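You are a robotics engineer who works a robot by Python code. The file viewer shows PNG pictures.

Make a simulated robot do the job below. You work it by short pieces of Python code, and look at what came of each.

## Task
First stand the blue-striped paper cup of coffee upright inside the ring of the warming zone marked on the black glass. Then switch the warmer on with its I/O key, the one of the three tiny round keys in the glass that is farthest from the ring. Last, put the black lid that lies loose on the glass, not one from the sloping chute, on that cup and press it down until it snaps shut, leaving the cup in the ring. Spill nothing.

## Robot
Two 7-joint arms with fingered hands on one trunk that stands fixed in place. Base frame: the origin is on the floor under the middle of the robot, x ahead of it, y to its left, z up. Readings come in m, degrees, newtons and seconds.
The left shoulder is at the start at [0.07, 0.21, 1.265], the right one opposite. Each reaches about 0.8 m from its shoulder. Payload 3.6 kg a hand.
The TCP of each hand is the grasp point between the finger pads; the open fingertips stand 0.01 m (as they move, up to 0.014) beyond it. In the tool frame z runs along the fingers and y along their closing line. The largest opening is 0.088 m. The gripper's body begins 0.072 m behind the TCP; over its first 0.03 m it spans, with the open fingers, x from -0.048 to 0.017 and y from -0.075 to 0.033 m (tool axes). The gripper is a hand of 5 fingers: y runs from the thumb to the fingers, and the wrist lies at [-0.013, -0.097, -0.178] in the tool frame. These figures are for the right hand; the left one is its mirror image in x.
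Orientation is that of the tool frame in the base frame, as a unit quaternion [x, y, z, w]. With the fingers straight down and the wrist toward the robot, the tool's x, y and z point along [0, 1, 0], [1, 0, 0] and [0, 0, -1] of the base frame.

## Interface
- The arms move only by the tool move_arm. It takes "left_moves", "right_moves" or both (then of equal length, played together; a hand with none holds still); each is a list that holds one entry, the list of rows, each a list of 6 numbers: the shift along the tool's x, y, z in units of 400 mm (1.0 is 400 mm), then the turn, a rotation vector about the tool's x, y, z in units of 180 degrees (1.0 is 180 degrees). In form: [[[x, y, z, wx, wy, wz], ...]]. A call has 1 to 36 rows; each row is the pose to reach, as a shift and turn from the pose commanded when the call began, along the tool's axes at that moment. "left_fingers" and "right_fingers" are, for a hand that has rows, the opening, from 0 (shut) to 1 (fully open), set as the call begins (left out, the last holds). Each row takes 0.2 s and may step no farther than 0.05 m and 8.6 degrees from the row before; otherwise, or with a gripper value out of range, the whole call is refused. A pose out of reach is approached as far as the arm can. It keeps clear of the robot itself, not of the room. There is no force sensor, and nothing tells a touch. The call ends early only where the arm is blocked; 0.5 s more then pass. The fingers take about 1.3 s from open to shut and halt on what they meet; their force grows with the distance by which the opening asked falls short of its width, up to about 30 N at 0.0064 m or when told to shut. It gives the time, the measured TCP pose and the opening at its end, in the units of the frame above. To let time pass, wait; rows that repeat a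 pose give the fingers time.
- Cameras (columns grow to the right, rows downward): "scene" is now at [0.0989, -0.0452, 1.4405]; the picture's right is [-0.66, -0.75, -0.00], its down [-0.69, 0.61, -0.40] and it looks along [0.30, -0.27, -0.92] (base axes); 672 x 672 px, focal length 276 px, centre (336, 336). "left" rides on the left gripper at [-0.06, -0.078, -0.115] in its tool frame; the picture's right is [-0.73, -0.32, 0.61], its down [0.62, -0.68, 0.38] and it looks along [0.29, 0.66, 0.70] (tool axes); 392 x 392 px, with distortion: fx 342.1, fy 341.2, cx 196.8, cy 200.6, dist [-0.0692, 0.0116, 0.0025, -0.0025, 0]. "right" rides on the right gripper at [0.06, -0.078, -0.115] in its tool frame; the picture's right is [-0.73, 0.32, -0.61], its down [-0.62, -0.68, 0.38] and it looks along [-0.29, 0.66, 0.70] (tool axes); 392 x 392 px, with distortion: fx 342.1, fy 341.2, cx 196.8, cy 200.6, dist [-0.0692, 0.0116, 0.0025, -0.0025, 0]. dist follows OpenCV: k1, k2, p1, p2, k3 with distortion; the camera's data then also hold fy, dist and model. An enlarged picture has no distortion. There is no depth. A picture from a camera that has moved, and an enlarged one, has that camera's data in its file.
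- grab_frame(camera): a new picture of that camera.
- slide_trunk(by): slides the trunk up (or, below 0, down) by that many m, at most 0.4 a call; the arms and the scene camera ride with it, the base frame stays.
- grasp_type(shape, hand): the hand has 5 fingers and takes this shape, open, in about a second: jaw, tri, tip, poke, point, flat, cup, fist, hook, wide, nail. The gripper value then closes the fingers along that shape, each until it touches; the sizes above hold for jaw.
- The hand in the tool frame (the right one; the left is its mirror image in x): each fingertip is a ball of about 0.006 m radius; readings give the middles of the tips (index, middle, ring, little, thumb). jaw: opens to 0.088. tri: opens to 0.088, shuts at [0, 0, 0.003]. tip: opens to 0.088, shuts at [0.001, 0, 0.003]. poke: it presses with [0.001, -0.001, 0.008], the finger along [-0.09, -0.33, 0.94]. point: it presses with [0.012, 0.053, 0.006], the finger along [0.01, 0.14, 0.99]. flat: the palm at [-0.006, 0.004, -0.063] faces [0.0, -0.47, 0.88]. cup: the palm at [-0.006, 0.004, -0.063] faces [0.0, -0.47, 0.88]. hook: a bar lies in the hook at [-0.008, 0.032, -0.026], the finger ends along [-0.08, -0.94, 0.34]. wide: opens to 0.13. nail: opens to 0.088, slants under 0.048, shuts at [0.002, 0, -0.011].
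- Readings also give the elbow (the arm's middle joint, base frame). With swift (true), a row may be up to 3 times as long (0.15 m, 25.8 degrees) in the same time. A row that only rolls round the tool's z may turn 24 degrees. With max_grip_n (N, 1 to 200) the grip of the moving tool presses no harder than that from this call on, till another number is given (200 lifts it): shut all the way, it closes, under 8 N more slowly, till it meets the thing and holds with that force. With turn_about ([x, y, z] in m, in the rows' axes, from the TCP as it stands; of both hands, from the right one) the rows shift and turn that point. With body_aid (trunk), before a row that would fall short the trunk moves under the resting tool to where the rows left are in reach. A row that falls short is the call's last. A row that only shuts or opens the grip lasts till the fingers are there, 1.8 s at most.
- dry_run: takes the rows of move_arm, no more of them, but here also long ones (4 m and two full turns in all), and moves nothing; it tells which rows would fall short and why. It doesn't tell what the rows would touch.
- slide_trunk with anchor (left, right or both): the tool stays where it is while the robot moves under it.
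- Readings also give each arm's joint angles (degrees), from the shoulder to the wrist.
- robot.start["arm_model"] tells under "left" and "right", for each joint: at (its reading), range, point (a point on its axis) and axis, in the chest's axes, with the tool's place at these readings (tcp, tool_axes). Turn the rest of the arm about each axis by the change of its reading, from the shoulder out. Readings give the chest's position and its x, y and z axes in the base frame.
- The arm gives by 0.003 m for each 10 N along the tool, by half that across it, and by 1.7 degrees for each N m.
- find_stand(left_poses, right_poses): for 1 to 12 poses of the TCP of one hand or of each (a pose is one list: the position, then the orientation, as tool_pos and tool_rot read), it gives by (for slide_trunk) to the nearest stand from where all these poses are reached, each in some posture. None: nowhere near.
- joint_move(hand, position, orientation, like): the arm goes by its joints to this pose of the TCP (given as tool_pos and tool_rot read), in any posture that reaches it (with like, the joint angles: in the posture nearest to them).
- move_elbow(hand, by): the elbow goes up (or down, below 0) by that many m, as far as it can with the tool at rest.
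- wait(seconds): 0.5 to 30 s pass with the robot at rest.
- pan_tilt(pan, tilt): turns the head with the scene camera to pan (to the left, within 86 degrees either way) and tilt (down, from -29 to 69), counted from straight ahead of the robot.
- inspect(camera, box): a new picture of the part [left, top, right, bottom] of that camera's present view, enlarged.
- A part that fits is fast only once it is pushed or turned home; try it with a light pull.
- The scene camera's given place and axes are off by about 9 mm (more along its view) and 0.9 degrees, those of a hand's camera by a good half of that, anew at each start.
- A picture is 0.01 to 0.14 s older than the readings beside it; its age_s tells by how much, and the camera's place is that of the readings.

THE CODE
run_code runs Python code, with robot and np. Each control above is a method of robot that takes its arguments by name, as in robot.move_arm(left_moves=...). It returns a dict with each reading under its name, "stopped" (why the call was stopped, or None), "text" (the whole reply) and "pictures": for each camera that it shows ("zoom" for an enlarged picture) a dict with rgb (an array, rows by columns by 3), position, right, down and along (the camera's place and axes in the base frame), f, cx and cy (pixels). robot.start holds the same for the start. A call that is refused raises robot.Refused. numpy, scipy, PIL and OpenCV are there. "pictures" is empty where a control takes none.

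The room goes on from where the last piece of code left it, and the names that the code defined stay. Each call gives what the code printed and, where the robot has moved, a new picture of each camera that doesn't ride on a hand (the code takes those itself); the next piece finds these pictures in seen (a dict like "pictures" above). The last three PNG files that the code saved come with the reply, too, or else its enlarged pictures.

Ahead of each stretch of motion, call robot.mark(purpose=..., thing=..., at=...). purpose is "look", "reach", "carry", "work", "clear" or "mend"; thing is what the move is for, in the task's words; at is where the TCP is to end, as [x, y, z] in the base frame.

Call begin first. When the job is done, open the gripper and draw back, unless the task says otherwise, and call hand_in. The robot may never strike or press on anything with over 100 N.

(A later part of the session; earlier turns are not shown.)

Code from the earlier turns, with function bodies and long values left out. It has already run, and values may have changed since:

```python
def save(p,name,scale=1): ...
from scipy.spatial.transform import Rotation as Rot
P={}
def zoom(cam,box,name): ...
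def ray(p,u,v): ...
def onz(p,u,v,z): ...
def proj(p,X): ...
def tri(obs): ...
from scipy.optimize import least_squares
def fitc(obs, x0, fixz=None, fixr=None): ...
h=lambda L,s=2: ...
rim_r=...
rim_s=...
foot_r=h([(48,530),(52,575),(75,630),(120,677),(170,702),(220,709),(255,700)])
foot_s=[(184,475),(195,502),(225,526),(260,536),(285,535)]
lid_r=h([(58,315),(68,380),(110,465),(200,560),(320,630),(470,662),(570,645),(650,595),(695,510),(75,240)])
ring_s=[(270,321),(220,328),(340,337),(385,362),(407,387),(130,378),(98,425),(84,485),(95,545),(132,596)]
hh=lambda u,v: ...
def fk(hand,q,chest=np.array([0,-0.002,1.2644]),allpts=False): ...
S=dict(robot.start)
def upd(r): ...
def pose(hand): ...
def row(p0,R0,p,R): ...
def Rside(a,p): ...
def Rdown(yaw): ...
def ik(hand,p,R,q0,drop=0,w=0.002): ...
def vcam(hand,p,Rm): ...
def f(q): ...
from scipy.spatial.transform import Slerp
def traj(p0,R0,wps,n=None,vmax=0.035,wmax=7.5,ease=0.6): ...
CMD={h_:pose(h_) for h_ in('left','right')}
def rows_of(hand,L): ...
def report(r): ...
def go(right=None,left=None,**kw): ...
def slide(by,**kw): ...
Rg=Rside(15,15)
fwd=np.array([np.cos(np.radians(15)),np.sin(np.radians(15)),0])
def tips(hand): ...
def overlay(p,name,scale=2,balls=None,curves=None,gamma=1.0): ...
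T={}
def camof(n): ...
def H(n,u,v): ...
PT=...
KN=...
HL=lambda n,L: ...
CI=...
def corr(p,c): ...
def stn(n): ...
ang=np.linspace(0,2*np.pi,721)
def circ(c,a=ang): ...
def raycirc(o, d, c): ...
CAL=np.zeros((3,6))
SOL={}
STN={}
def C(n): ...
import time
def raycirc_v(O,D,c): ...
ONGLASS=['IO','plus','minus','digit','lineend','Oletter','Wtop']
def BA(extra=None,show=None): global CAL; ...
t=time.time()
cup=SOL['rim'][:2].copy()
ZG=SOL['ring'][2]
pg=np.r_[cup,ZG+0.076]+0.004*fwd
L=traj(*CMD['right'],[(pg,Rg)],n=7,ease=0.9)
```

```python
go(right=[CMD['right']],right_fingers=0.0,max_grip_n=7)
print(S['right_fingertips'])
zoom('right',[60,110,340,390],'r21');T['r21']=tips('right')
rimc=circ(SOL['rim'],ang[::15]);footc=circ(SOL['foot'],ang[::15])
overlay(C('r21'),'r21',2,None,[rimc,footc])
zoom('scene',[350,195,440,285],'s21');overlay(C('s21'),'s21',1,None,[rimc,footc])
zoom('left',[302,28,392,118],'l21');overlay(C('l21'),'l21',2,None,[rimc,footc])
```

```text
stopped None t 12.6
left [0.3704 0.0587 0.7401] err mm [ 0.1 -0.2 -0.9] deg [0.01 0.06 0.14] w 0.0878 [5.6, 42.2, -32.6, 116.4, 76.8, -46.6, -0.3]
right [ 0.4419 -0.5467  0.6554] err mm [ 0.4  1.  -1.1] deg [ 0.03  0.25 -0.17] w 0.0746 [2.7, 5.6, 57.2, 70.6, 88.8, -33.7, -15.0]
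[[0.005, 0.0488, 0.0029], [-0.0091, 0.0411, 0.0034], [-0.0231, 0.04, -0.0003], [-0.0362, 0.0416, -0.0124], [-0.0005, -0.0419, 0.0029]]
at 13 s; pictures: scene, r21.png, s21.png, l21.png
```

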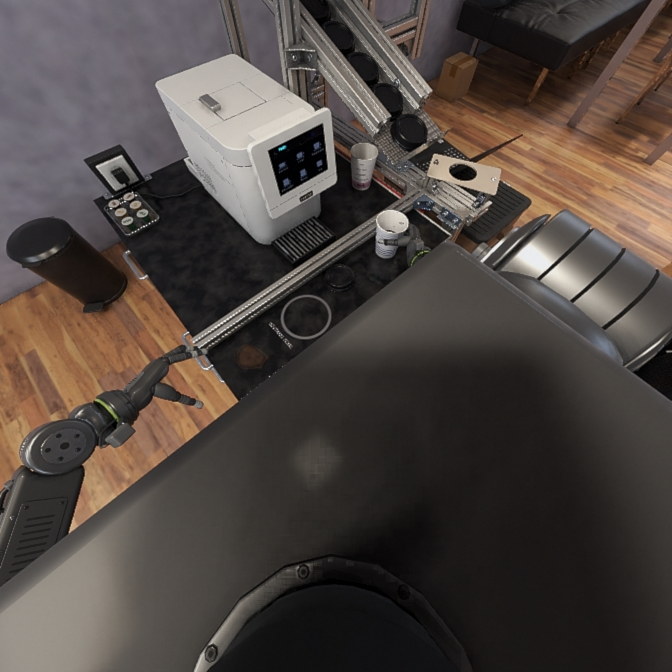

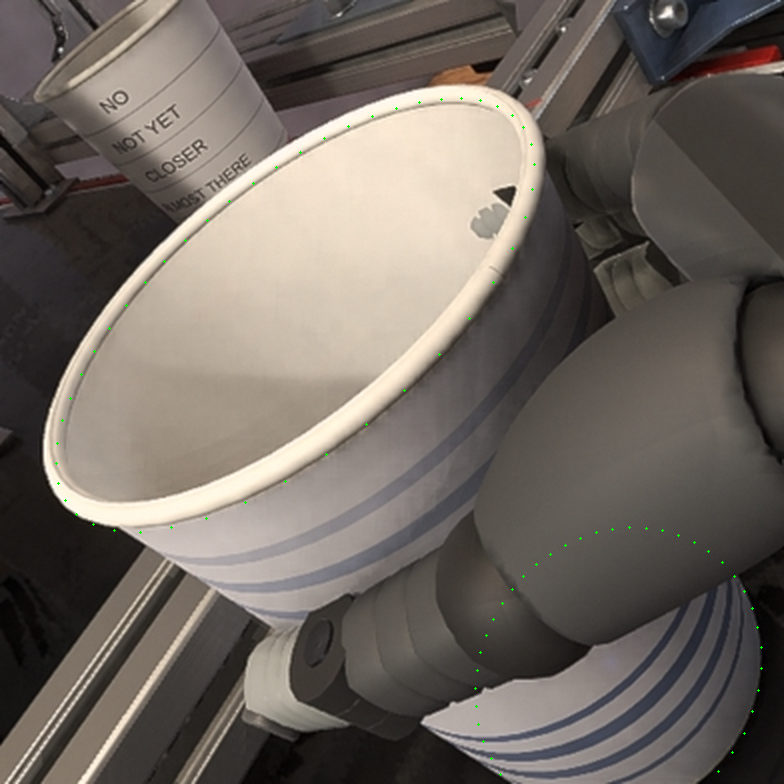

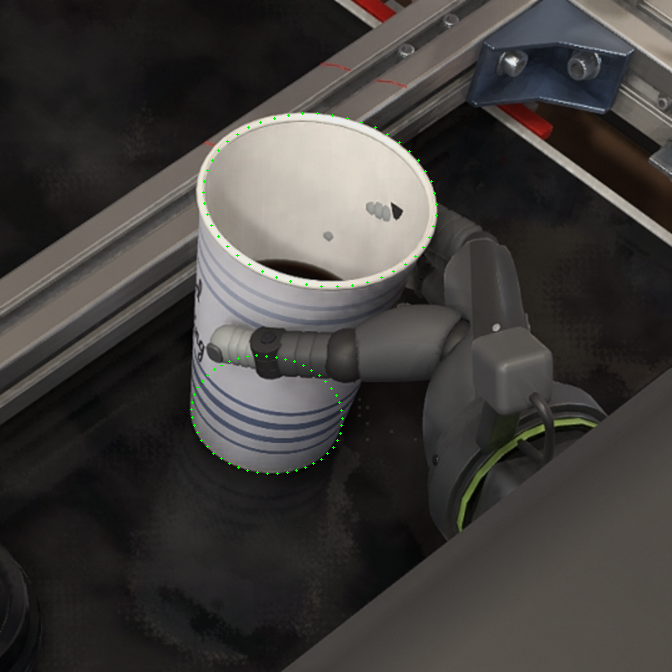

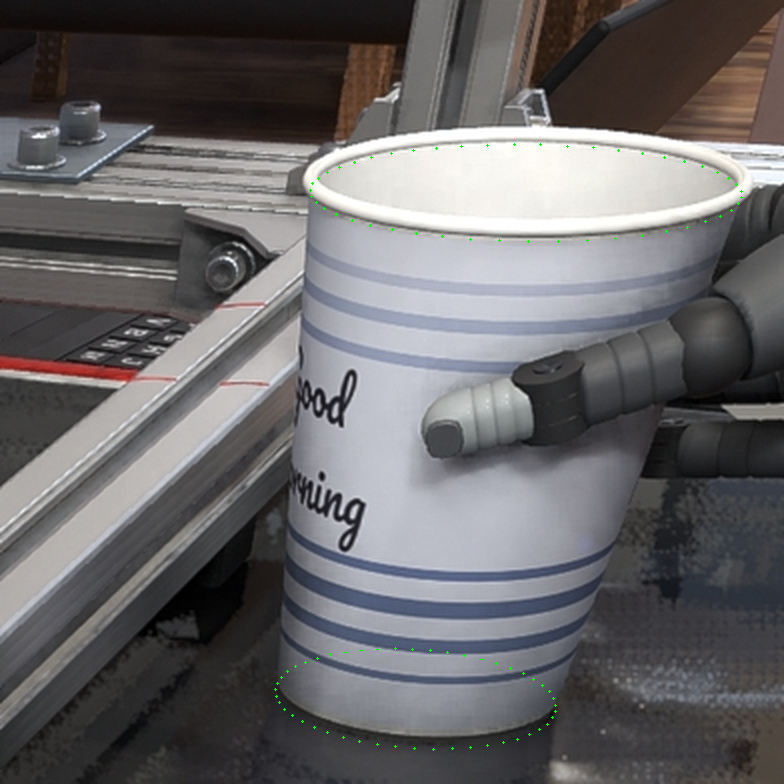

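```python
p1,R1=pose('right')
cupfoot_tool=R1.inv().apply(np.r_[cup+[0.001,0.001],ZG]-p1)
Rp=Rside(28,15)
ringc=SOL['ring'][:2].copy()
pp=np.r_[ringc,ZG]-Rp.apply(cupfoot_tool);print(pp)
p0=CMD['right'][0]
wps=[(p0+[-0.002,0.003,0.03],Rg),(p0+[-0.008,0.06,0.052],Rside(17,15)),(np.array([pp[0],pp[1]-0.07,p0[2]+0.05]),Rside(26,15)),(pp+[0,0,0.014],Rp)]
L=traj(*CMD['right'],wps,n=19,ease=0.8)
d=robot.dry_run(right_moves=[rows_of('right',L)]);print(d['text'])
if 'every row is in reach' in d['text']:
    robot.mark(purpose='carry',thing='blue-striped paper cup of coffee',at=[float(x) for x in pp])
    go(right=L)
    print(S['right_fingertips'])
    p1,R1=pose('right');f1=p1+R1.apply(cupfoot_tool);print(f1)
    rimc=circ(np.r_[f1[:2],f1[2]+SOL['rim'][2]-ZG,SOL['rim'][3]],ang[::15]);footc=circ(np.r_[f1,0.031],ang[::15]);ringcv=circ(SOL['ring'],ang[::10])
    zoom('right',[60,110,340,390],'r22');overlay(C('r22'),'r22',2,None,[rimc,footc])
    zoom('scene',[255,250,365,360],'s22');overlay(C('s22'),'s22',1,None,[rimc,footc,ringcv])
    zoom('left',[225,85,385,245],'l22');overlay(C('l22'),'l22',2,None,[rimc,footc,ringcv])
```

```text
[ 0.42214797 -0.21558757  0.65541276]
every row is in reach
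right fingertips at the last pose, as now bent (base frame): [[0.449, -0.256, 0.674], [0.442, -0.251, 0.66], [0.436, -0.253, 0.648], [0.423, -0.261, 0.638], [0.405, -0.177, 0.669]]
stopped None t 17.4
left [0.3709 0.0581 0.7406] err mm [ 0.6 -0.8 -0.4] deg [0.01 0.06 0.14] w 0.0878 [5.9, 42.3, -32.5, 116.7, 76.7, -46.8, 0.3]
right [ 0.4203 -0.2138  0.6694] err mm [-1.8  1.8 -0. ] deg [0.16 0.28 0.04] w 0.072 [-29.2, -7.1, 5.9, 105.7, 45.8, 2.9, 32.3]
[[0.0049, 0.047, 0.0039], [-0.0094, 0.0395, 0.0029], [-0.0235, 0.0392, -0.0003], [-0.0351, 0.0391, -0.0117], [0.0004, -0.0408, 0.0019]]
[ 0.41731513 -0.21530321  0.59449593]
at 17 s; pictures: scene, r22.png, s22.png, l22.png
```

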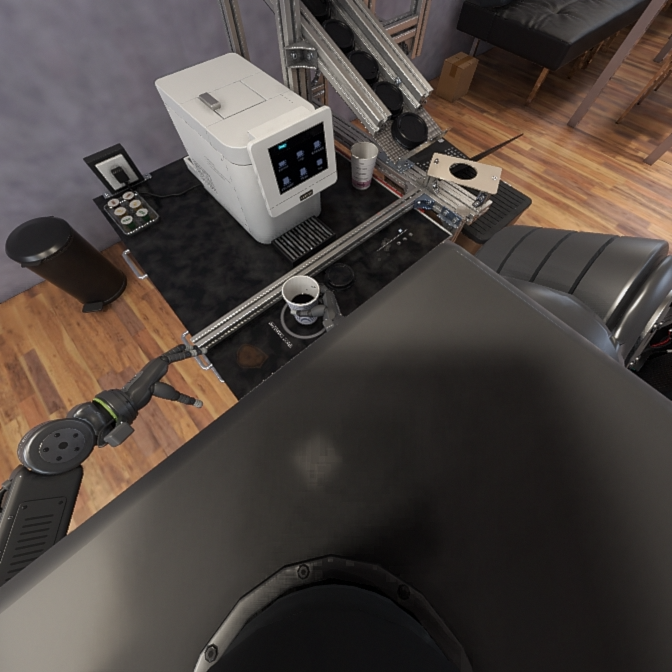

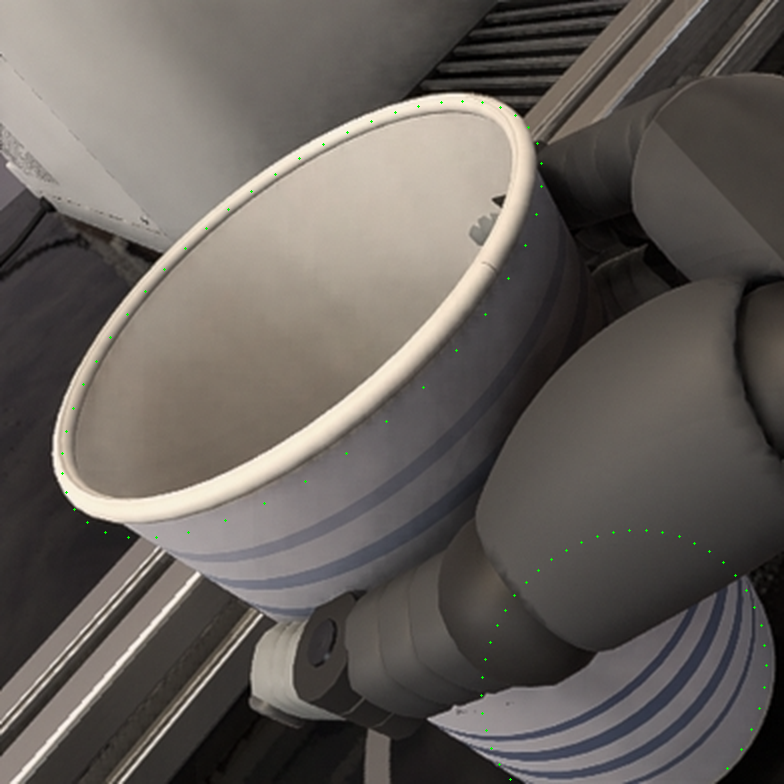

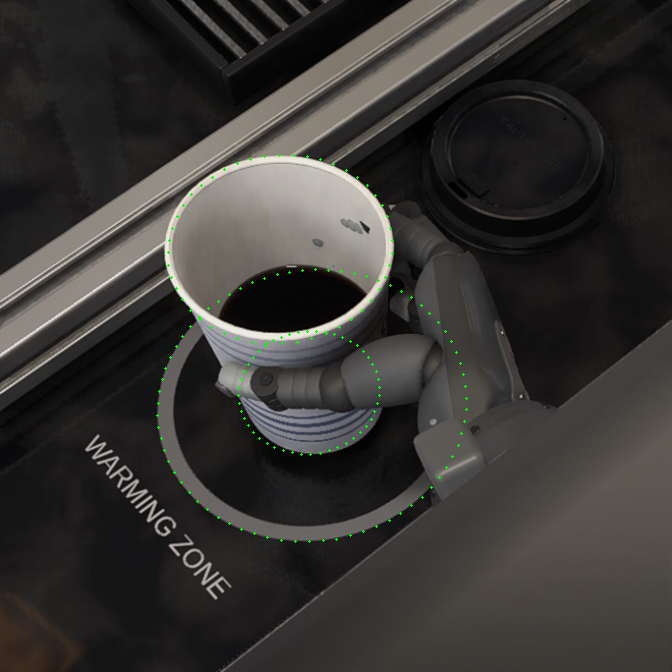

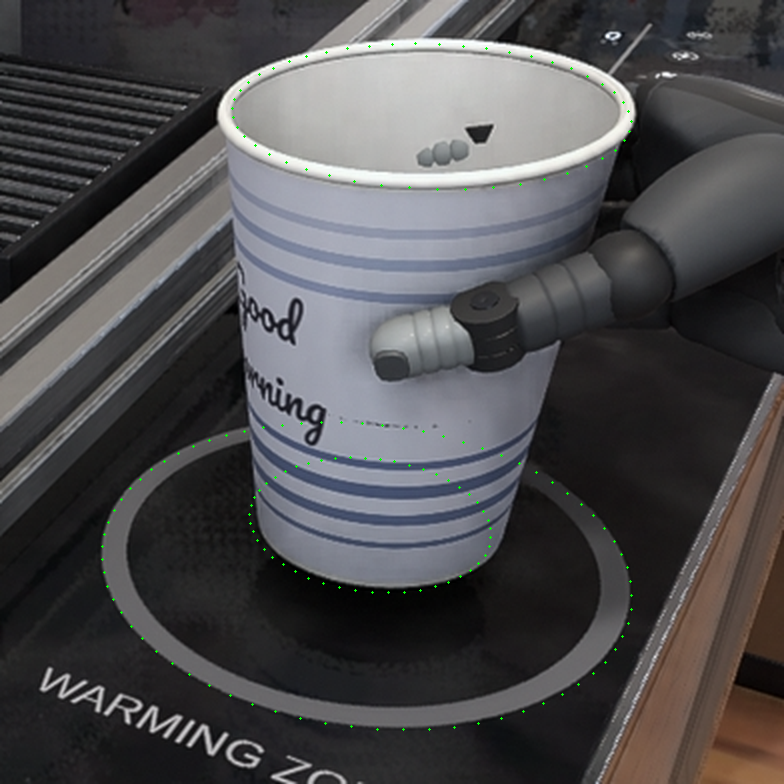

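```python
Rp2=Rside(28,13.5)
pd=pp+[0.0015,-0.001,-0.0008]
robot.mark(purpose='carry',thing='blue-striped paper cup of coffee',at=[float(x) for x in pd])
go(right=traj(*CMD['right'],[(pd,Rp2)],n=5,ease=1.0))
zoom('left',[225,85,385,245],'l23');overlay(C('l23'),'l23',2,None,[circ(np.r_[ringc,ZG,0.031],ang[::15]),ringcv])
```

```text
stopped None t 18.8
left [0.3707 0.0581 0.7407] err mm [ 0.4 -0.8 -0.3] deg [0.01 0.06 0.14] w 0.0878 [5.8, 42.2, -32.6, 116.6, 76.7, -46.7, 0.1]
right [ 0.4237 -0.2167  0.6582] err mm [ 0.1 -0.1  3.6] deg [0.12 0.26 0.01] w 0.0732 [-27.7, 0.6, 0.1, 100.6, 58.8, 11.4, 26.1]
at 19 s; pictures: scene, l23.png
```

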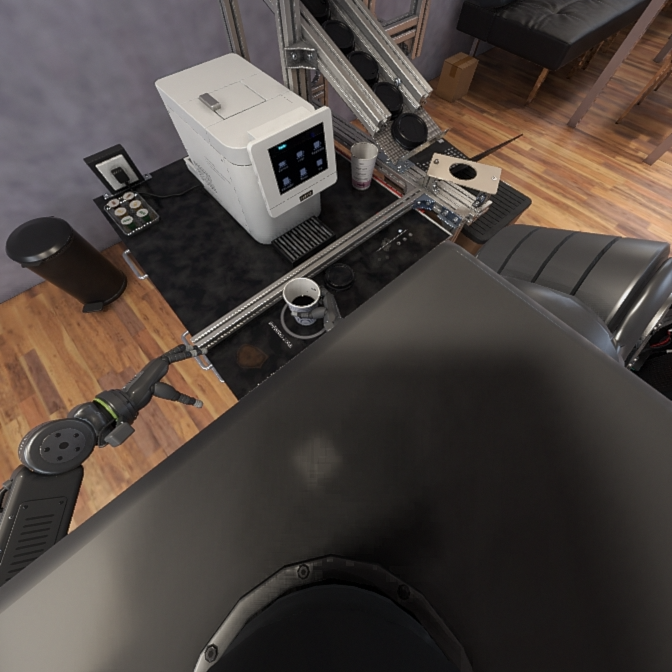

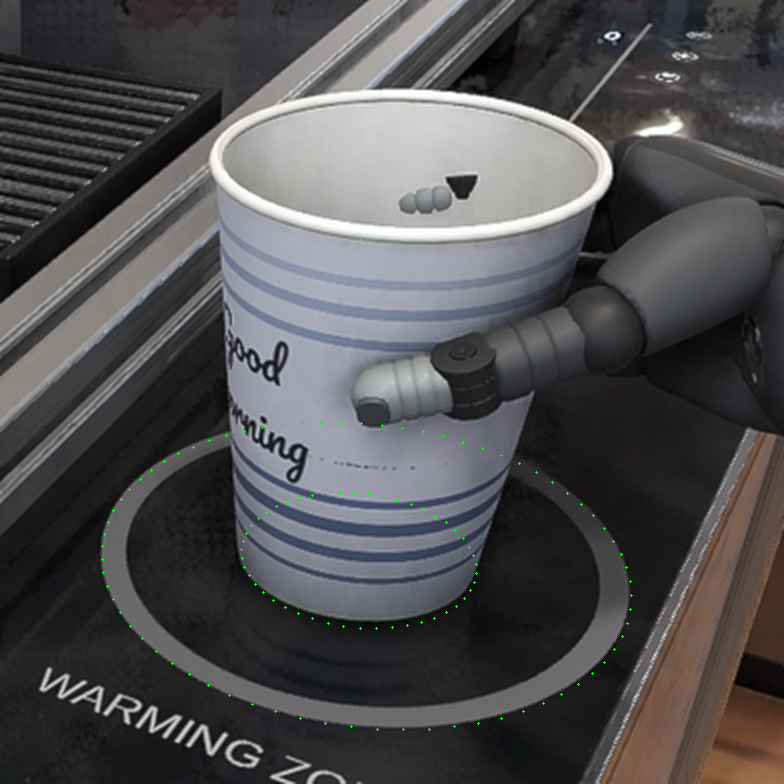

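```python
r=upd(robot.grab_frame(camera='left'));report(r);print(S['right_fingertips'],S['chest position'],S['right_elbow'])
zoom('left',[265,165,335,235],'l24');overlay(C('l24'),'l24',2,None,[],gamma=0.6)
zoom('scene',[280,290,335,345],'s24');overlay(C('s24'),'s24',1,None,[],gamma=0.6)
zoom('right',[60,110,340,390],'r24');save(P['r24'],'r24.png',2)
```

```text
stopped None t None
left [0.3707 0.0581 0.7407] err mm [ 0.4 -0.8 -0.3] deg [0.01 0.06 0.14] w 0.0878 [5.8, 42.2, -32.6, 116.6, 76.7, -46.7, 0.1]
right [ 0.4237 -0.2167  0.6582] err mm [ 0.1 -0.1  3.6] deg [0.12 0.26 0.01] w 0.0732 [-27.7, 0.6, 0.1, 100.6, 58.8, 11.4, 26.1]
[[0.0049, 0.047, 0.0039], [-0.0097, 0.0386, 0.0038], [-0.0222, 0.0402, -0.0004], [-0.0351, 0.0391, -0.0117], [0.0004, -0.0408, 0.0019]] [0.0007, 0.0006, 1.0849] [-0.0479, -0.2123, 0.7976]
at 19 s; pictures: l24.png, s24.png, r24.png
```

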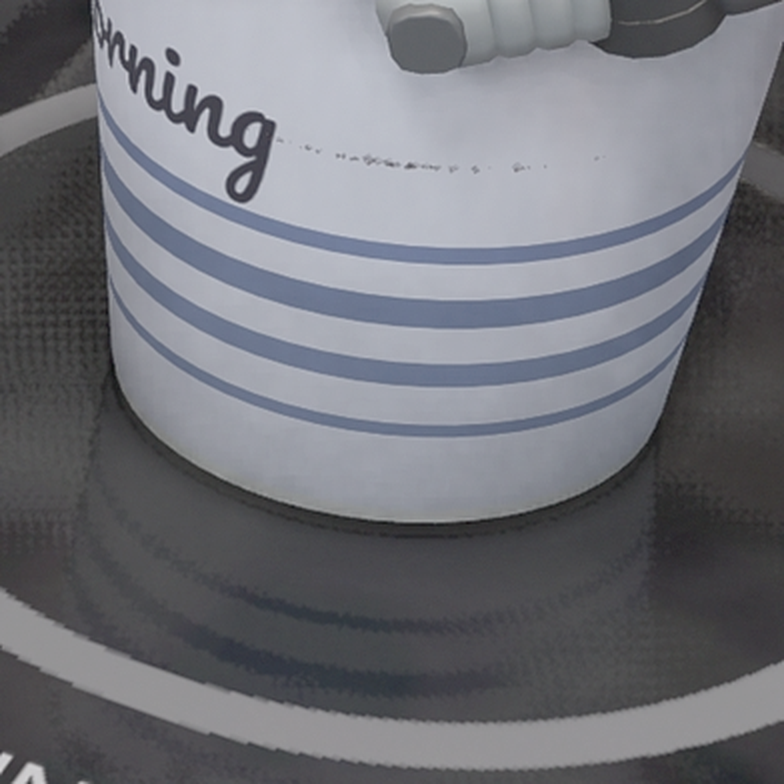

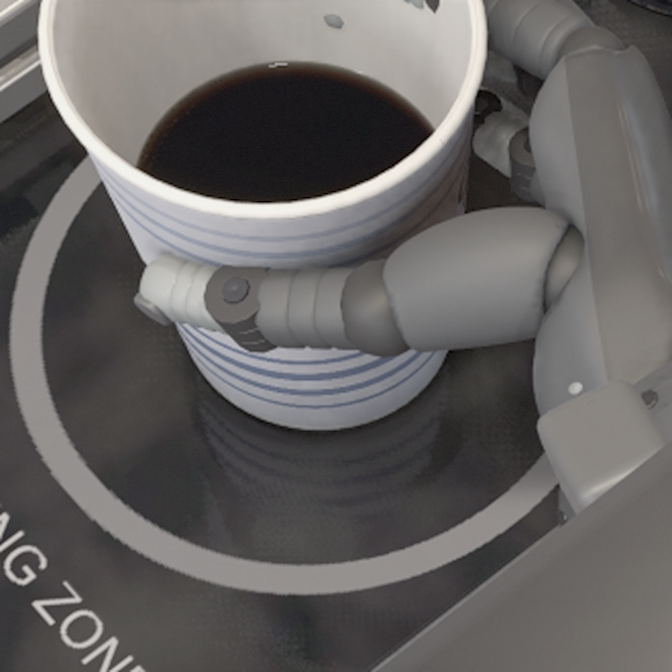

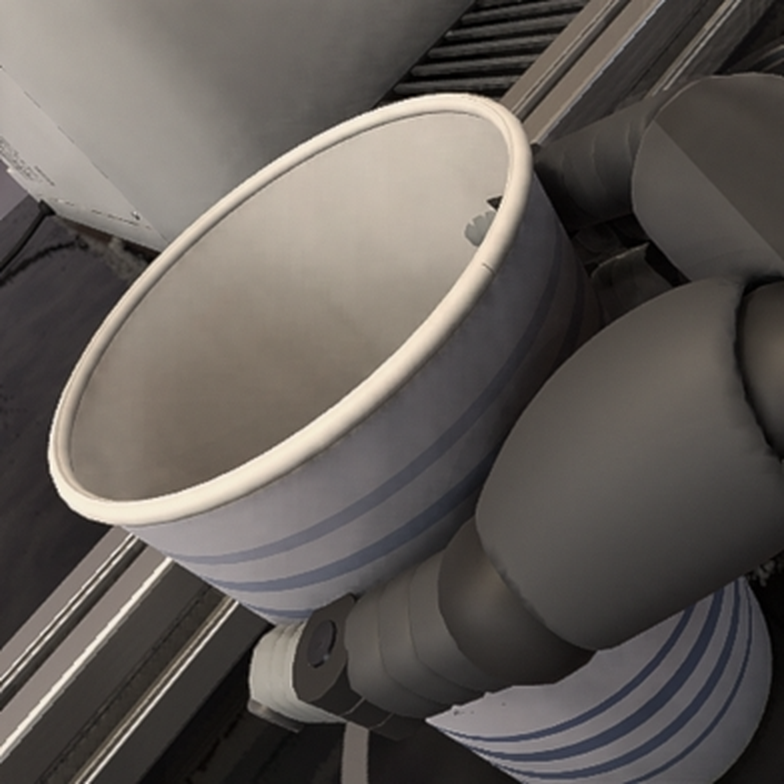

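```python
def handpts(p,R,tp):
    tp=np.array(tp);kn=np.array([[0.005,0.035,-0.06],[-0.009,0.035,-0.06],[-0.023,0.035,-0.06],[-0.036,0.03,-0.065],[0,-0.025,-0.06]])
    X=[tp*(1-t)+kn*t for t in np.linspace(0,1,5)]+[np.array([[0.06,-0.078,-0.115],[0.075,-0.078,-0.115],[-0.013,-0.097,-0.178],[-0.04,-0.03,-0.09],[0.015,-0.03,-0.09]])]
    return p+R.apply(np.vstack(X))
def cupclear(X,c):
    r=np.hypot(X[:,0]-c[0],X[:,1]-c[1]);rr=np.interp(X[:,2],[ZG,ZG+0.11,ZG+0.116],[0.031,0.042,0.0445])
    return np.hypot(np.maximum(r-rr,0),np.maximum(X[:,2]-ZG-0.116,0)).min()
widet=[[0.0056,0.0704,-0.0111],[-0.0089,0.07,-0.0115],[-0.0225,0.069,-0.0118],[-0.0367,0.0612,-0.0277],[-0.0016,-0.0702,-0.0123]]
key=SOL['IO'].copy()
Rk=Rdown(-50)*Rot.from_rotvec([-np.radians(12),0,0]);print(Rk.apply([-0.09,-0.33,0.94]),Rk.apply([0,0,1]))
tipo=np.array([0.001,-0.001,0.008])
ph=key+[0,0,0.06]-Rk.apply(tipo)
f28=np.array([np.cos(np.radians(28)),np.sin(np.radians(28)),0])
pb=pd-0.06*f28+[0,0,0.018]
sl=Slerp([0,1],Rot.concatenate([Rp2,Rk]))
wps=[(pb,Rp2),(np.array([0.355,-0.34,0.70]),sl(0.18)),(np.array([0.39,-0.52,0.69]),sl(0.65)),(ph,Rk)]
L=traj(*CMD['right'],wps,ease=0.5)
print(len(L),[round(cupclear(handpts(p,R,widet),ringc),3) for p,R in L])
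print([round(handpts(p,R,widet)[:,2].min(),3) for p,R in L]);print([round(handpts(p,R,widet)[:,0].max(),3) for p,R in L])
d=robot.dry_run(right_moves=[rows_of('right',L+[(ph-[0,0,0.065],Rk)])]);print(d['text'])
```

```text
[-0.15080411  0.03970619 -0.9880696 ] [ 0.13364306 -0.1592696  -0.9781476 ]
17 [np.float64(0.029), np.float64(0.041), np.float64(0.057), np.float64(0.059), np.float64(0.065), np.float64(0.08), np.float64(0.099), np.float64(0.121), np.float64(0.147), np.float64(0.177), np.float64(0.207), np.float64(0.22), np.float64(0.23), np.float64(0.241), np.float64(0.251), np.float64(0.262), np.float64(0.271)]
[np.float64(0.63), np.float64(0.636), np.float64(0.644), np.float64(0.657), np.float64(0.671), np.float64(0.682), np.float64(0.688), np.float64(0.694), np.float64(0.696), np.float64(0.693), np.float64(0.689), np.float64(0.685), np.float64(0.678), np.float64(0.669), np.float64(0.661), np.float64(0.653), np.float64(0.646)]
[np.float64(0.43), np.float64(0.409), np.float64(0.395), np.float64(0.389), np.float64(0.384), np.float64(0.382), np.float64(0.385), np.float64(0.392), np.float64(0.402), np.float64(0.413), np.float64(0.424), np.float64(0.434), np.float64(0.444), np.float64(0.453), np.float64(0.462), np.float64(0.469), np.float64(0.475)]
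every row is in reach
right fingertips at the last pose, as now bent (base frame): [[0.463, -0.685, 0.59], [0.447, -0.688, 0.587], [0.436, -0.697, 0.591], [0.425, -0.703, 0.603], [0.404, -0.623, 0.572]]
at 19 s; pictures: scene
```

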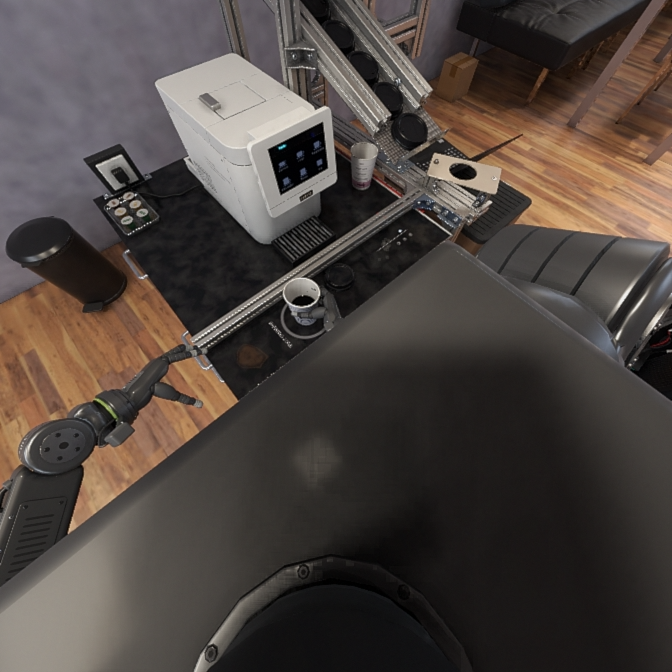

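```python
robot.mark(purpose='clear',thing='blue-striped paper cup of coffee',at=[float(x) for x in pb])
go(right=[CMD['right']],right_fingers=0.9)
print(S['right_fingertips'])
assert S['right_grip_width']>0.105
robot.mark(purpose='reach',thing='I/O key',at=[float(x) for x in ph])
L=traj(*CMD['right'],wps,n=19,ease=0.85)
go(right=L)
r=upd(robot.grasp_type(shape='poke',hand='right'));report(r);print(S['right_fingertips'])
T['r30']=tips('right');print(np.round(T['r30'],4))
P['r30']=robot.grab_frame(camera='right')['pictures']['right'];overlay(C('r30'),'r30',2,T['r30'],[np.array([SOL[k] for k in ('IO','plus','minus','digit')])])
zoom('scene',[370,195,450,275],'s30');overlay(C('s30'),'s30',1,T['r30'],[np.array([SOL[k] for k in ('IO','plus','minus','digit')])])
zoom('left',[225,85,385,245],'l30');save(P['l30'],'l30.png',2)
```

```text
stopped None t 20.5
left [0.3708 0.0581 0.7407] err mm [ 0.5 -0.8 -0.3] deg [0.01 0.06 0.14] w 0.0878 [5.8, 42.2, -32.6, 116.6, 76.7, -46.8, 0.2]
right [ 0.4252 -0.2168  0.6555] err mm [ 1.6 -0.2  0.9] deg [ 0.19  0.28 -0.08] w 0.1189 [-27.6, 0.5, 0.1, 100.5, 58.7, 11.3, 26.1]
[[0.0056, 0.0645, -0.0083], [-0.0105, 0.0645, -0.0062], [-0.0229, 0.0643, -0.0089], [-0.037, 0.0598, -0.0253], [-0.0006, -0.0647, -0.0082]]
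stopped None t 25.4
left [0.3702 0.0575 0.7389] err mm [-0.1 -1.4 -2.1] deg [0.01 0.06 0.14] w 0.0878 [5.8, 42.3, -32.5, 116.7, 76.6, -46.8, 0.3]
right [ 0.4301 -0.6544  0.6465] err mm [ 1.7 -1.1 -2.1] deg [ 0.26  0.05 -0.13] w 0.1181 [-2.1, 38.7, 20.7, 70.5, 11.6, -41.2, 34.5]
stopped None t 27.0
left [0.3702 0.0575 0.7389] err mm [-0.1 -1.4 -2.1] deg [0.01 0.06 0.14] w 0.0878 [5.8, 42.3, -32.5, 116.7, 76.6, -46.8, 0.3]
right [ 0.4302 -0.6543  0.6467] err mm [ 1.8 -1.  -1.9] deg [ 0.25  0.06 -0.02] w 0.0 [-2.2, 38.7, 20.7, 70.6, 11.6, -41.2, 34.5]
[[0.0007, 0.0058, 0.0043], [-0.0085, -0.0033, -0.037], [-0.022, -0.0062, -0.0399], [-0.0329, -0.0067, -0.0459], [0.01, 0.0026, -0.0316]]
[[ 0.435  -0.6589  0.6437]
 [ 0.4167 -0.6516  0.6822]
 [ 0.4042 -0.6576  0.6845]
 [ 0.3947 -0.6633  0.6902]
 [ 0.4353 -0.6449  0.6782]]
r30 399.9 526.5 24.6
r30 546.1 535.7 30.5
r30 598.7 581.7 30.5
r30 657.0 606.9 30.8
r30 470.5 467.0 29.9
s30 385.6 182.6 16.8
s30 441.9 131.4 17.7
s30 484.0 137.8 17.8
s30 522.1 131.1 18.0
s30 384.4 120.6 17.6
at 27 s; pictures: scene, r30.png, s30.png, l30.png
```

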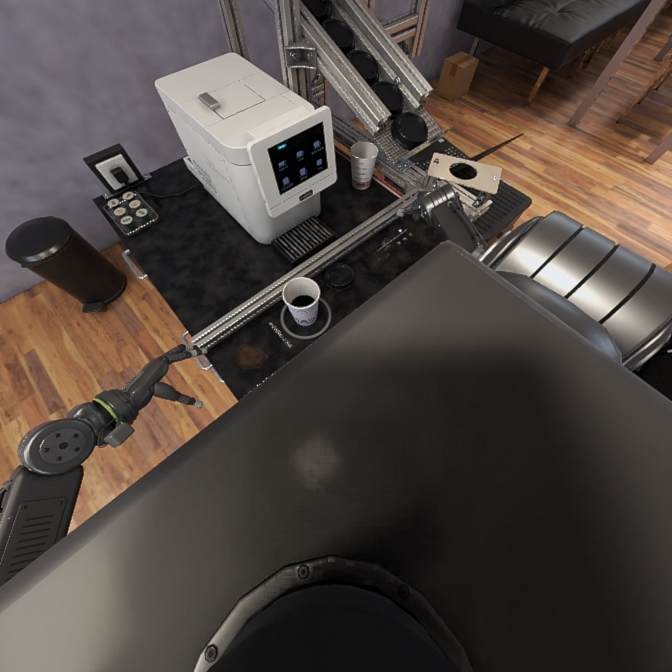

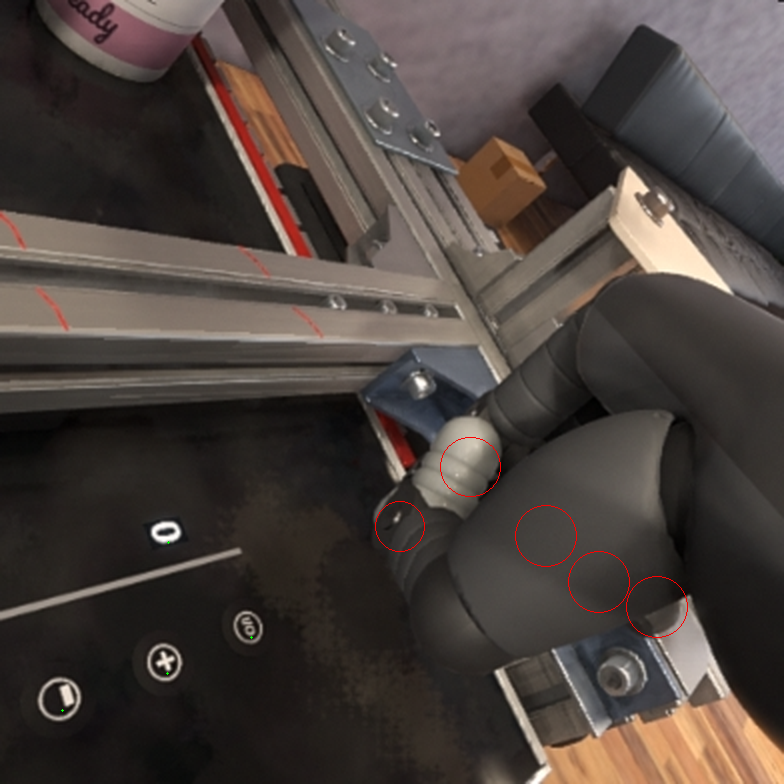

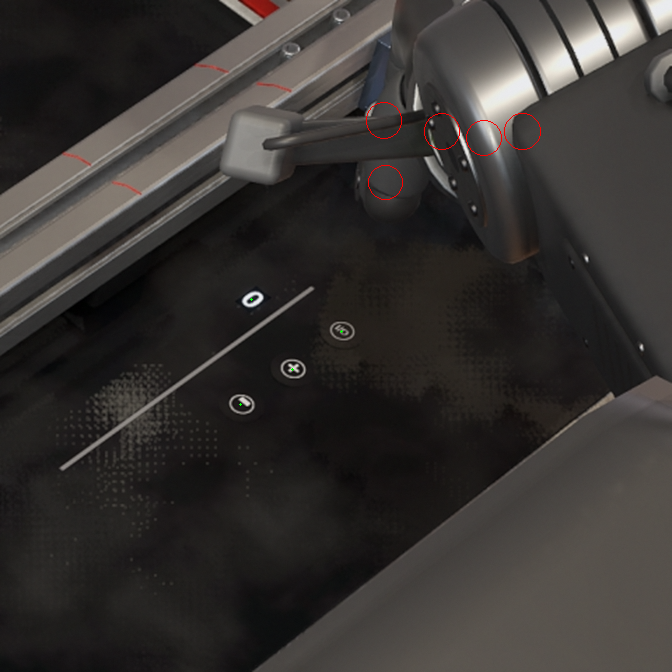

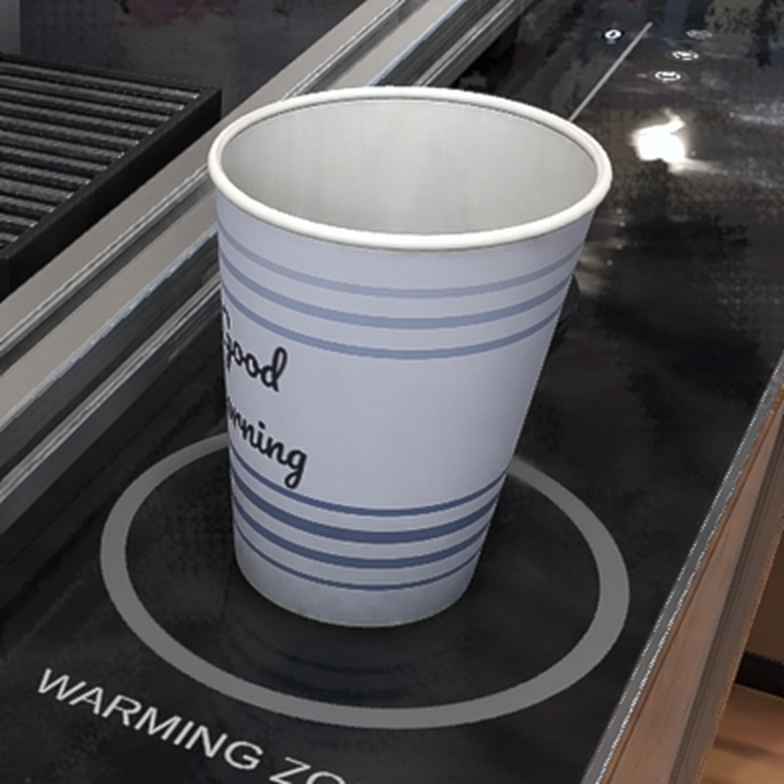

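```python
zoom('right',[10,245,140,375],'r31');save(P['r31'],'r31.png',2)
zoom('right',[140,150,240,250],'r32');save(P['r32'],'r32.png',2)
zoom('scene',[265,265,340,340],'s31')
```

```text
at 27 s; pictures: r31.png, r32.png, s31.png
```

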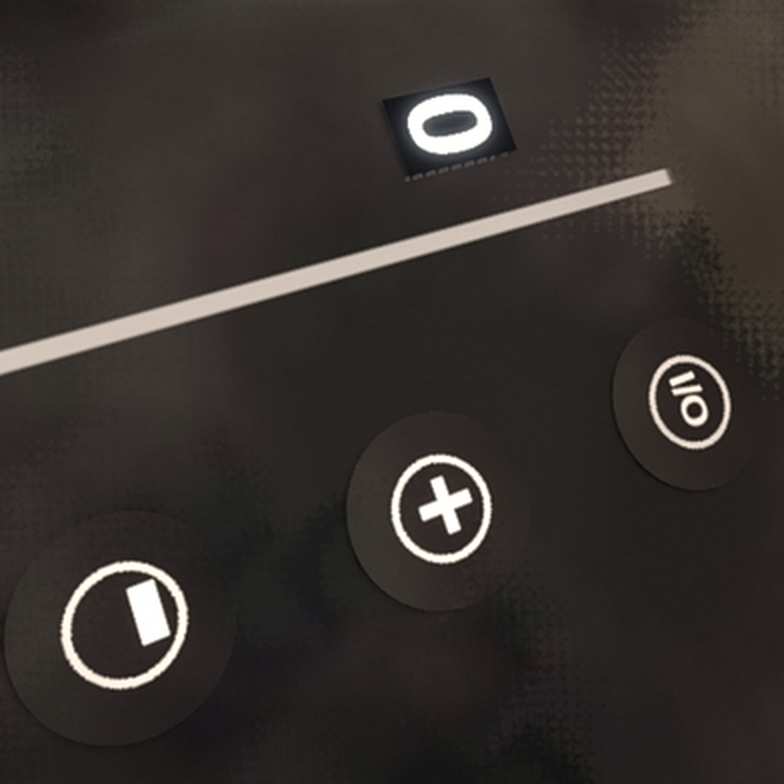

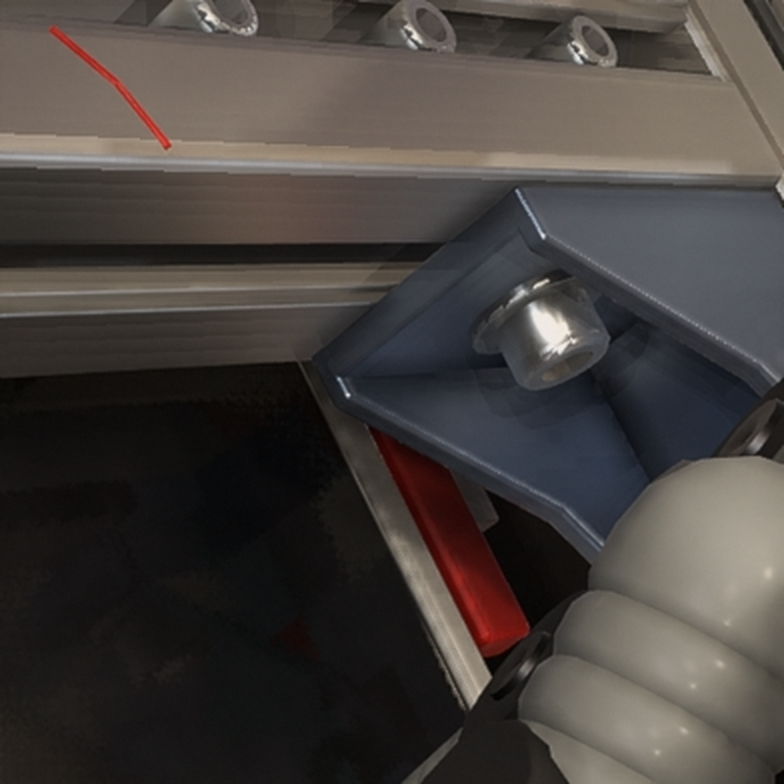

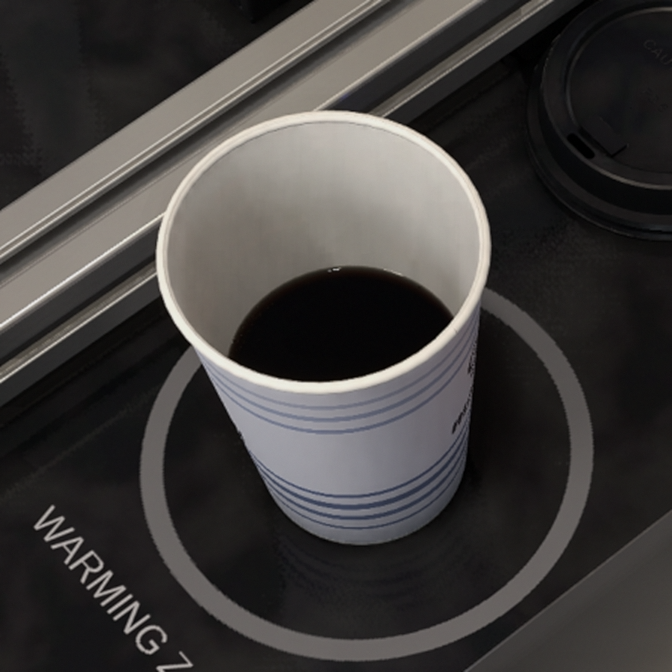

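```python
PT['IO']+=[H('r31',689.5,402),H('s30',342.5,330.5),H('l30',699,34)]
PT['plus']+=[H('r31',441.5,509),H('s30',293,368.5),H('l30',684,55)]
PT['minus']+=[H('r31',124.5,625),H('s30',242,404),H('l30',667,75)]
PT['digit']+=[H('r31',449.5,123.5),H('s30',252.5,299),H('l30',613,35)]
PT['lineend']+=[H('r31',669,177),H('s30',313,288),H('l30',651,23)]
PT['red1']=[H('r32',168,147),H('s30',290,90),H('s11',372,97),H('s1',414,111),H('l13',207,339),H('r20',0,0)][:5]
PT['red2']=[H('r32',52,29),H('s30',257,85),H('s11',337,91),H('s1',384,104),H('l13',155,339)]
PT['Wtop']+=[H('s31',50,507),H('l30',52,670)]
PT['sip']+=[H('s31',581,146)]
KN+=[(H('s20',219,376),T['r20'][4]),(H('l20',484,446),T['r20'][4])]
CI['ring'][2].extend(HL('s31',[(140,470),(165,562),(250,638),(360,662),(480,634),(565,556),(594,455),(560,350),(165,385)])+HL('l30',[(100,550),(140,468),(135,630),(250,702),(400,729),(540,701),(612,645),(630,590),(590,505)]))
CI['rim2']=([0.42,-0.217,0.6945,0.0426],0.0016,HL('s31',[(325,111),(240,130),(180,184),(156,262),(178,332),(240,380),(315,393),(395,377),(460,328),(491,250),(470,180),(410,128)])+HL('l30',[(208,160),(240,118),(320,92),(410,86),(510,100),(585,135),(612,177),(580,220),(510,243),(420,249),(320,235),(240,204)]))
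CI['foot2']=([0.42,-0.217,0.5805,0.031],0,HL('s31',[(280,510),(315,536),(360,545),(410,535),(450,504)])+HL('l30',[(243,582),(290,614),(360,627),(420,620),(462,597)]))
def ex(pts,cs): return np.r_[(cs['rim2'][2:]-cs['rim'][2:])/0.0003,(cs['foot2'][:2]-cs['rim2'][:2])/0.0003,(cs['foot2'][2:]-cs['foot'][2:])/0.0003]
BA(ex)
```

```text
cost 116.1 441
[[ 9.00e-01  1.55e+01  7.60e+00  7.80e-01  2.00e-02 -1.60e-01]
 [-2.70e+00 -3.70e+00 -8.80e+00 -1.00e-02 -3.50e-01 -9.00e-02]
 [-3.60e+00 -1.70e+00  2.90e+00  2.70e-01 -3.50e-01  2.50e-01]]
IO [ 0.4303 -0.6531  0.5809] [0.9 1.  0.9]
plus [ 0.4296 -0.6253  0.581 ] [0.9 0.9 0.9]
minus [ 0.4303 -0.5982  0.581 ] [0.9 0.9 0.9]
digit [ 0.4633 -0.6388  0.581 ] [1. 1. 1.]
lineend [ 0.4525 -0.6611  0.5807] [1. 1. 1.]
vent [ 0.4523 -0.3996  0.5964] [0.9 0.9 1.1]
sip [ 0.4523 -0.3327  0.6001] [0.8 0.8 1. ]
seam [ 0.3959 -0.5483  0.6937] [1.8 0.9 1.3]
pbolt [ 0.3502 -0.8755  0.7125] [3.8 7.7 6.2]
Oletter [ 0.3932 -0.1297  0.5807] [0.9 0.9 1. ]
Wtop [ 0.4687 -0.1341  0.5812] [0.9 0.8 1. ]
redtip [ 0.4699 -0.7625  0.5781] [2.4 3.1 2.9]
ctab [ 0.5202 -0.618   0.8645] [2.8 2.1 2.2]
red1 [ 0.5181 -0.7135  0.6002] [1.9 2.8 2.4]
red2 [ 0.53   -0.7058  0.6008] [2.1 2.8 2.3]
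ring [ 0.42   -0.2176  0.5808  0.0694] [0.8 0.7 0.9 0.2]
rim [ 0.438  -0.5492  0.6942  0.0426] [0.8 0.8 0.8 0.2]
foot [ 0.438  -0.5492  0.5807  0.0312] [0.8 0.9 0.9 0.5]
lidbase [ 0.4522 -0.3697  0.5806  0.0466] [0.9 0.9 1.  0.4]
rim2 [ 0.4205 -0.2167  0.6941  0.0426] [0.8 0.8 0.8 0.2]
foot2 [ 0.4206 -0.2167  0.5806  0.0312] [0.8 0.8 1.  0.5]
[('red1', 'r32', -5.1), ('red1', 's1', 2.4), ('red1', 'l13', 6.1), ('red2', 'l13', 5.3), ('red1', 's1', -9.1), ('red2', 'r32', 2.3), ('red2', 's1', -10.0)]
at 27 s; pictures: none, as the robot has not moved
```

```python
np.set_printoptions(suppress=True,linewidth=150)
for k in('red1','red2'): PT[k]=[o for o in PT[k] if o[0]!='l13'];SOL.pop(k)
BA(ex)
print(T['r30'][0]-pose('right')[0], Rk.apply(tipo))
```

```text
cost 32.3 437
[[ 0.3  10.9   6.2   0.45  0.08 -0.35]
 [-3.2  -4.   -9.7   0.03 -0.12  0.  ]
 [-2.6  -2.4   0.3   0.04 -0.55  0.1 ]]
IO [ 0.4313 -0.6546  0.5793] [0.9 0.9 0.9]
plus [ 0.4307 -0.6265  0.5794] [0.8 0.9 0.9]
minus [ 0.4315 -0.5992  0.5794] [0.8 0.9 0.9]
digit [ 0.4648 -0.6405  0.5792] [0.9 1.  0.9]
lineend [ 0.4538 -0.6629  0.579 ] [0.9 1.  0.9]
vent [ 0.4531 -0.4     0.595 ] [0.8 0.9 1. ]
sip [ 0.4529 -0.333   0.5988] [0.8 0.8 1. ]
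seam [ 0.3957 -0.5486  0.6937] [1.8 0.9 1.3]
pbolt [ 0.3532 -0.8812  0.7085] [3.7 7.5 6. ]
Oletter [ 0.3931 -0.1299  0.5793] [0.9 0.9 1. ]
Wtop [ 0.469  -0.134   0.5796] [0.9 0.8 1. ]
redtip [ 0.4716 -0.7648  0.5754] [2.2 3.  2.8]
ctab [ 0.5224 -0.6188  0.8639] [2.7 2.1 2.2]
red1 [ 0.4984 -0.6805  0.6305] [1.7 2.8 2.4]
red2 [ 0.5084 -0.6727  0.6314] [1.9 2.8 2.5]
ring [ 0.4202 -0.2179  0.5793  0.0696] [0.8 0.7 0.8 0.2]
rim [ 0.4392 -0.5498  0.6934  0.0427] [0.8 0.8 0.7 0.2]
foot [ 0.4392 -0.5498  0.5791  0.0314] [0.8 0.8 0.9 0.5]
lidbase [ 0.453  -0.3701  0.5791  0.0467] [0.9 0.8 0.9 0.4]
rim2 [ 0.4211 -0.2173  0.6934  0.0427] [0.8 0.8 0.7 0.2]
foot2 [ 0.4211 -0.2173  0.5791  0.0315] [0.8 0.8 1.  0.5]
[]
[ 0.00475271 -0.00456932 -0.0030254 ] [ 0.00120645  0.00011794 -0.00803309]
at 27 s; pictures: none, as the robot has not moved
```

```python
key=SOL['IO'].copy();ZG=SOL['ring'][2]
ball=np.array([0.0007,0.0045,0.0043])
pk=key+[0,0,0.006-0.003]-Rk.apply(ball)
robot.mark(purpose='work',thing='I/O key',at=[float(x) for x in pk])
p0=CMD['right'][0]
L=[(np.r_[p0[:2]+(pk[:2]-p0[:2])*a,pk[2]+dz],Rk) for a,dz in((0.3,0.056),(0.8,0.038),(1,0.022),(1,0.012),(1,0.006),(1,0.0025),(1,0))]
go(right=L);print(S['right_fingertips'],np.round(tips('right')[0],4))
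zoom('scene',[370,205,430,265],'s33')
zoom('right',[90,190,250,350],'r33');save(P['r33'],'r33.png',2)
zoom('left',[325,60,392,127],'l33');save(P['l33'],'l33.png',2)
```

```text
stopped None t 29.0
left [0.3713 0.058  0.7395] err mm [ 1.  -0.9 -1.5] deg [0.01 0.06 0.14] w 0.0878 [5.8, 42.3, -32.6, 116.6, 76.7, -46.8, 0.2]
right [ 0.4282 -0.6497  0.589 ] err mm [0.8 1.3 3.4] deg [ 0.11 -0.24  0.03] w 0.0 [3.1, 35.0, 18.0, 56.7, 7.1, -29.8, 34.4]
[[0.0022, -0.0002, 0.0039], [-0.0082, -0.0033, -0.039], [-0.0213, -0.006, -0.046], [-0.0314, -0.0076, -0.0517], [0.0054, -0.0023, -0.0339]] [ 0.4303 -0.6487  0.5852]
at 29 s; pictures: scene, s33.png, r33.png, l33.png
```

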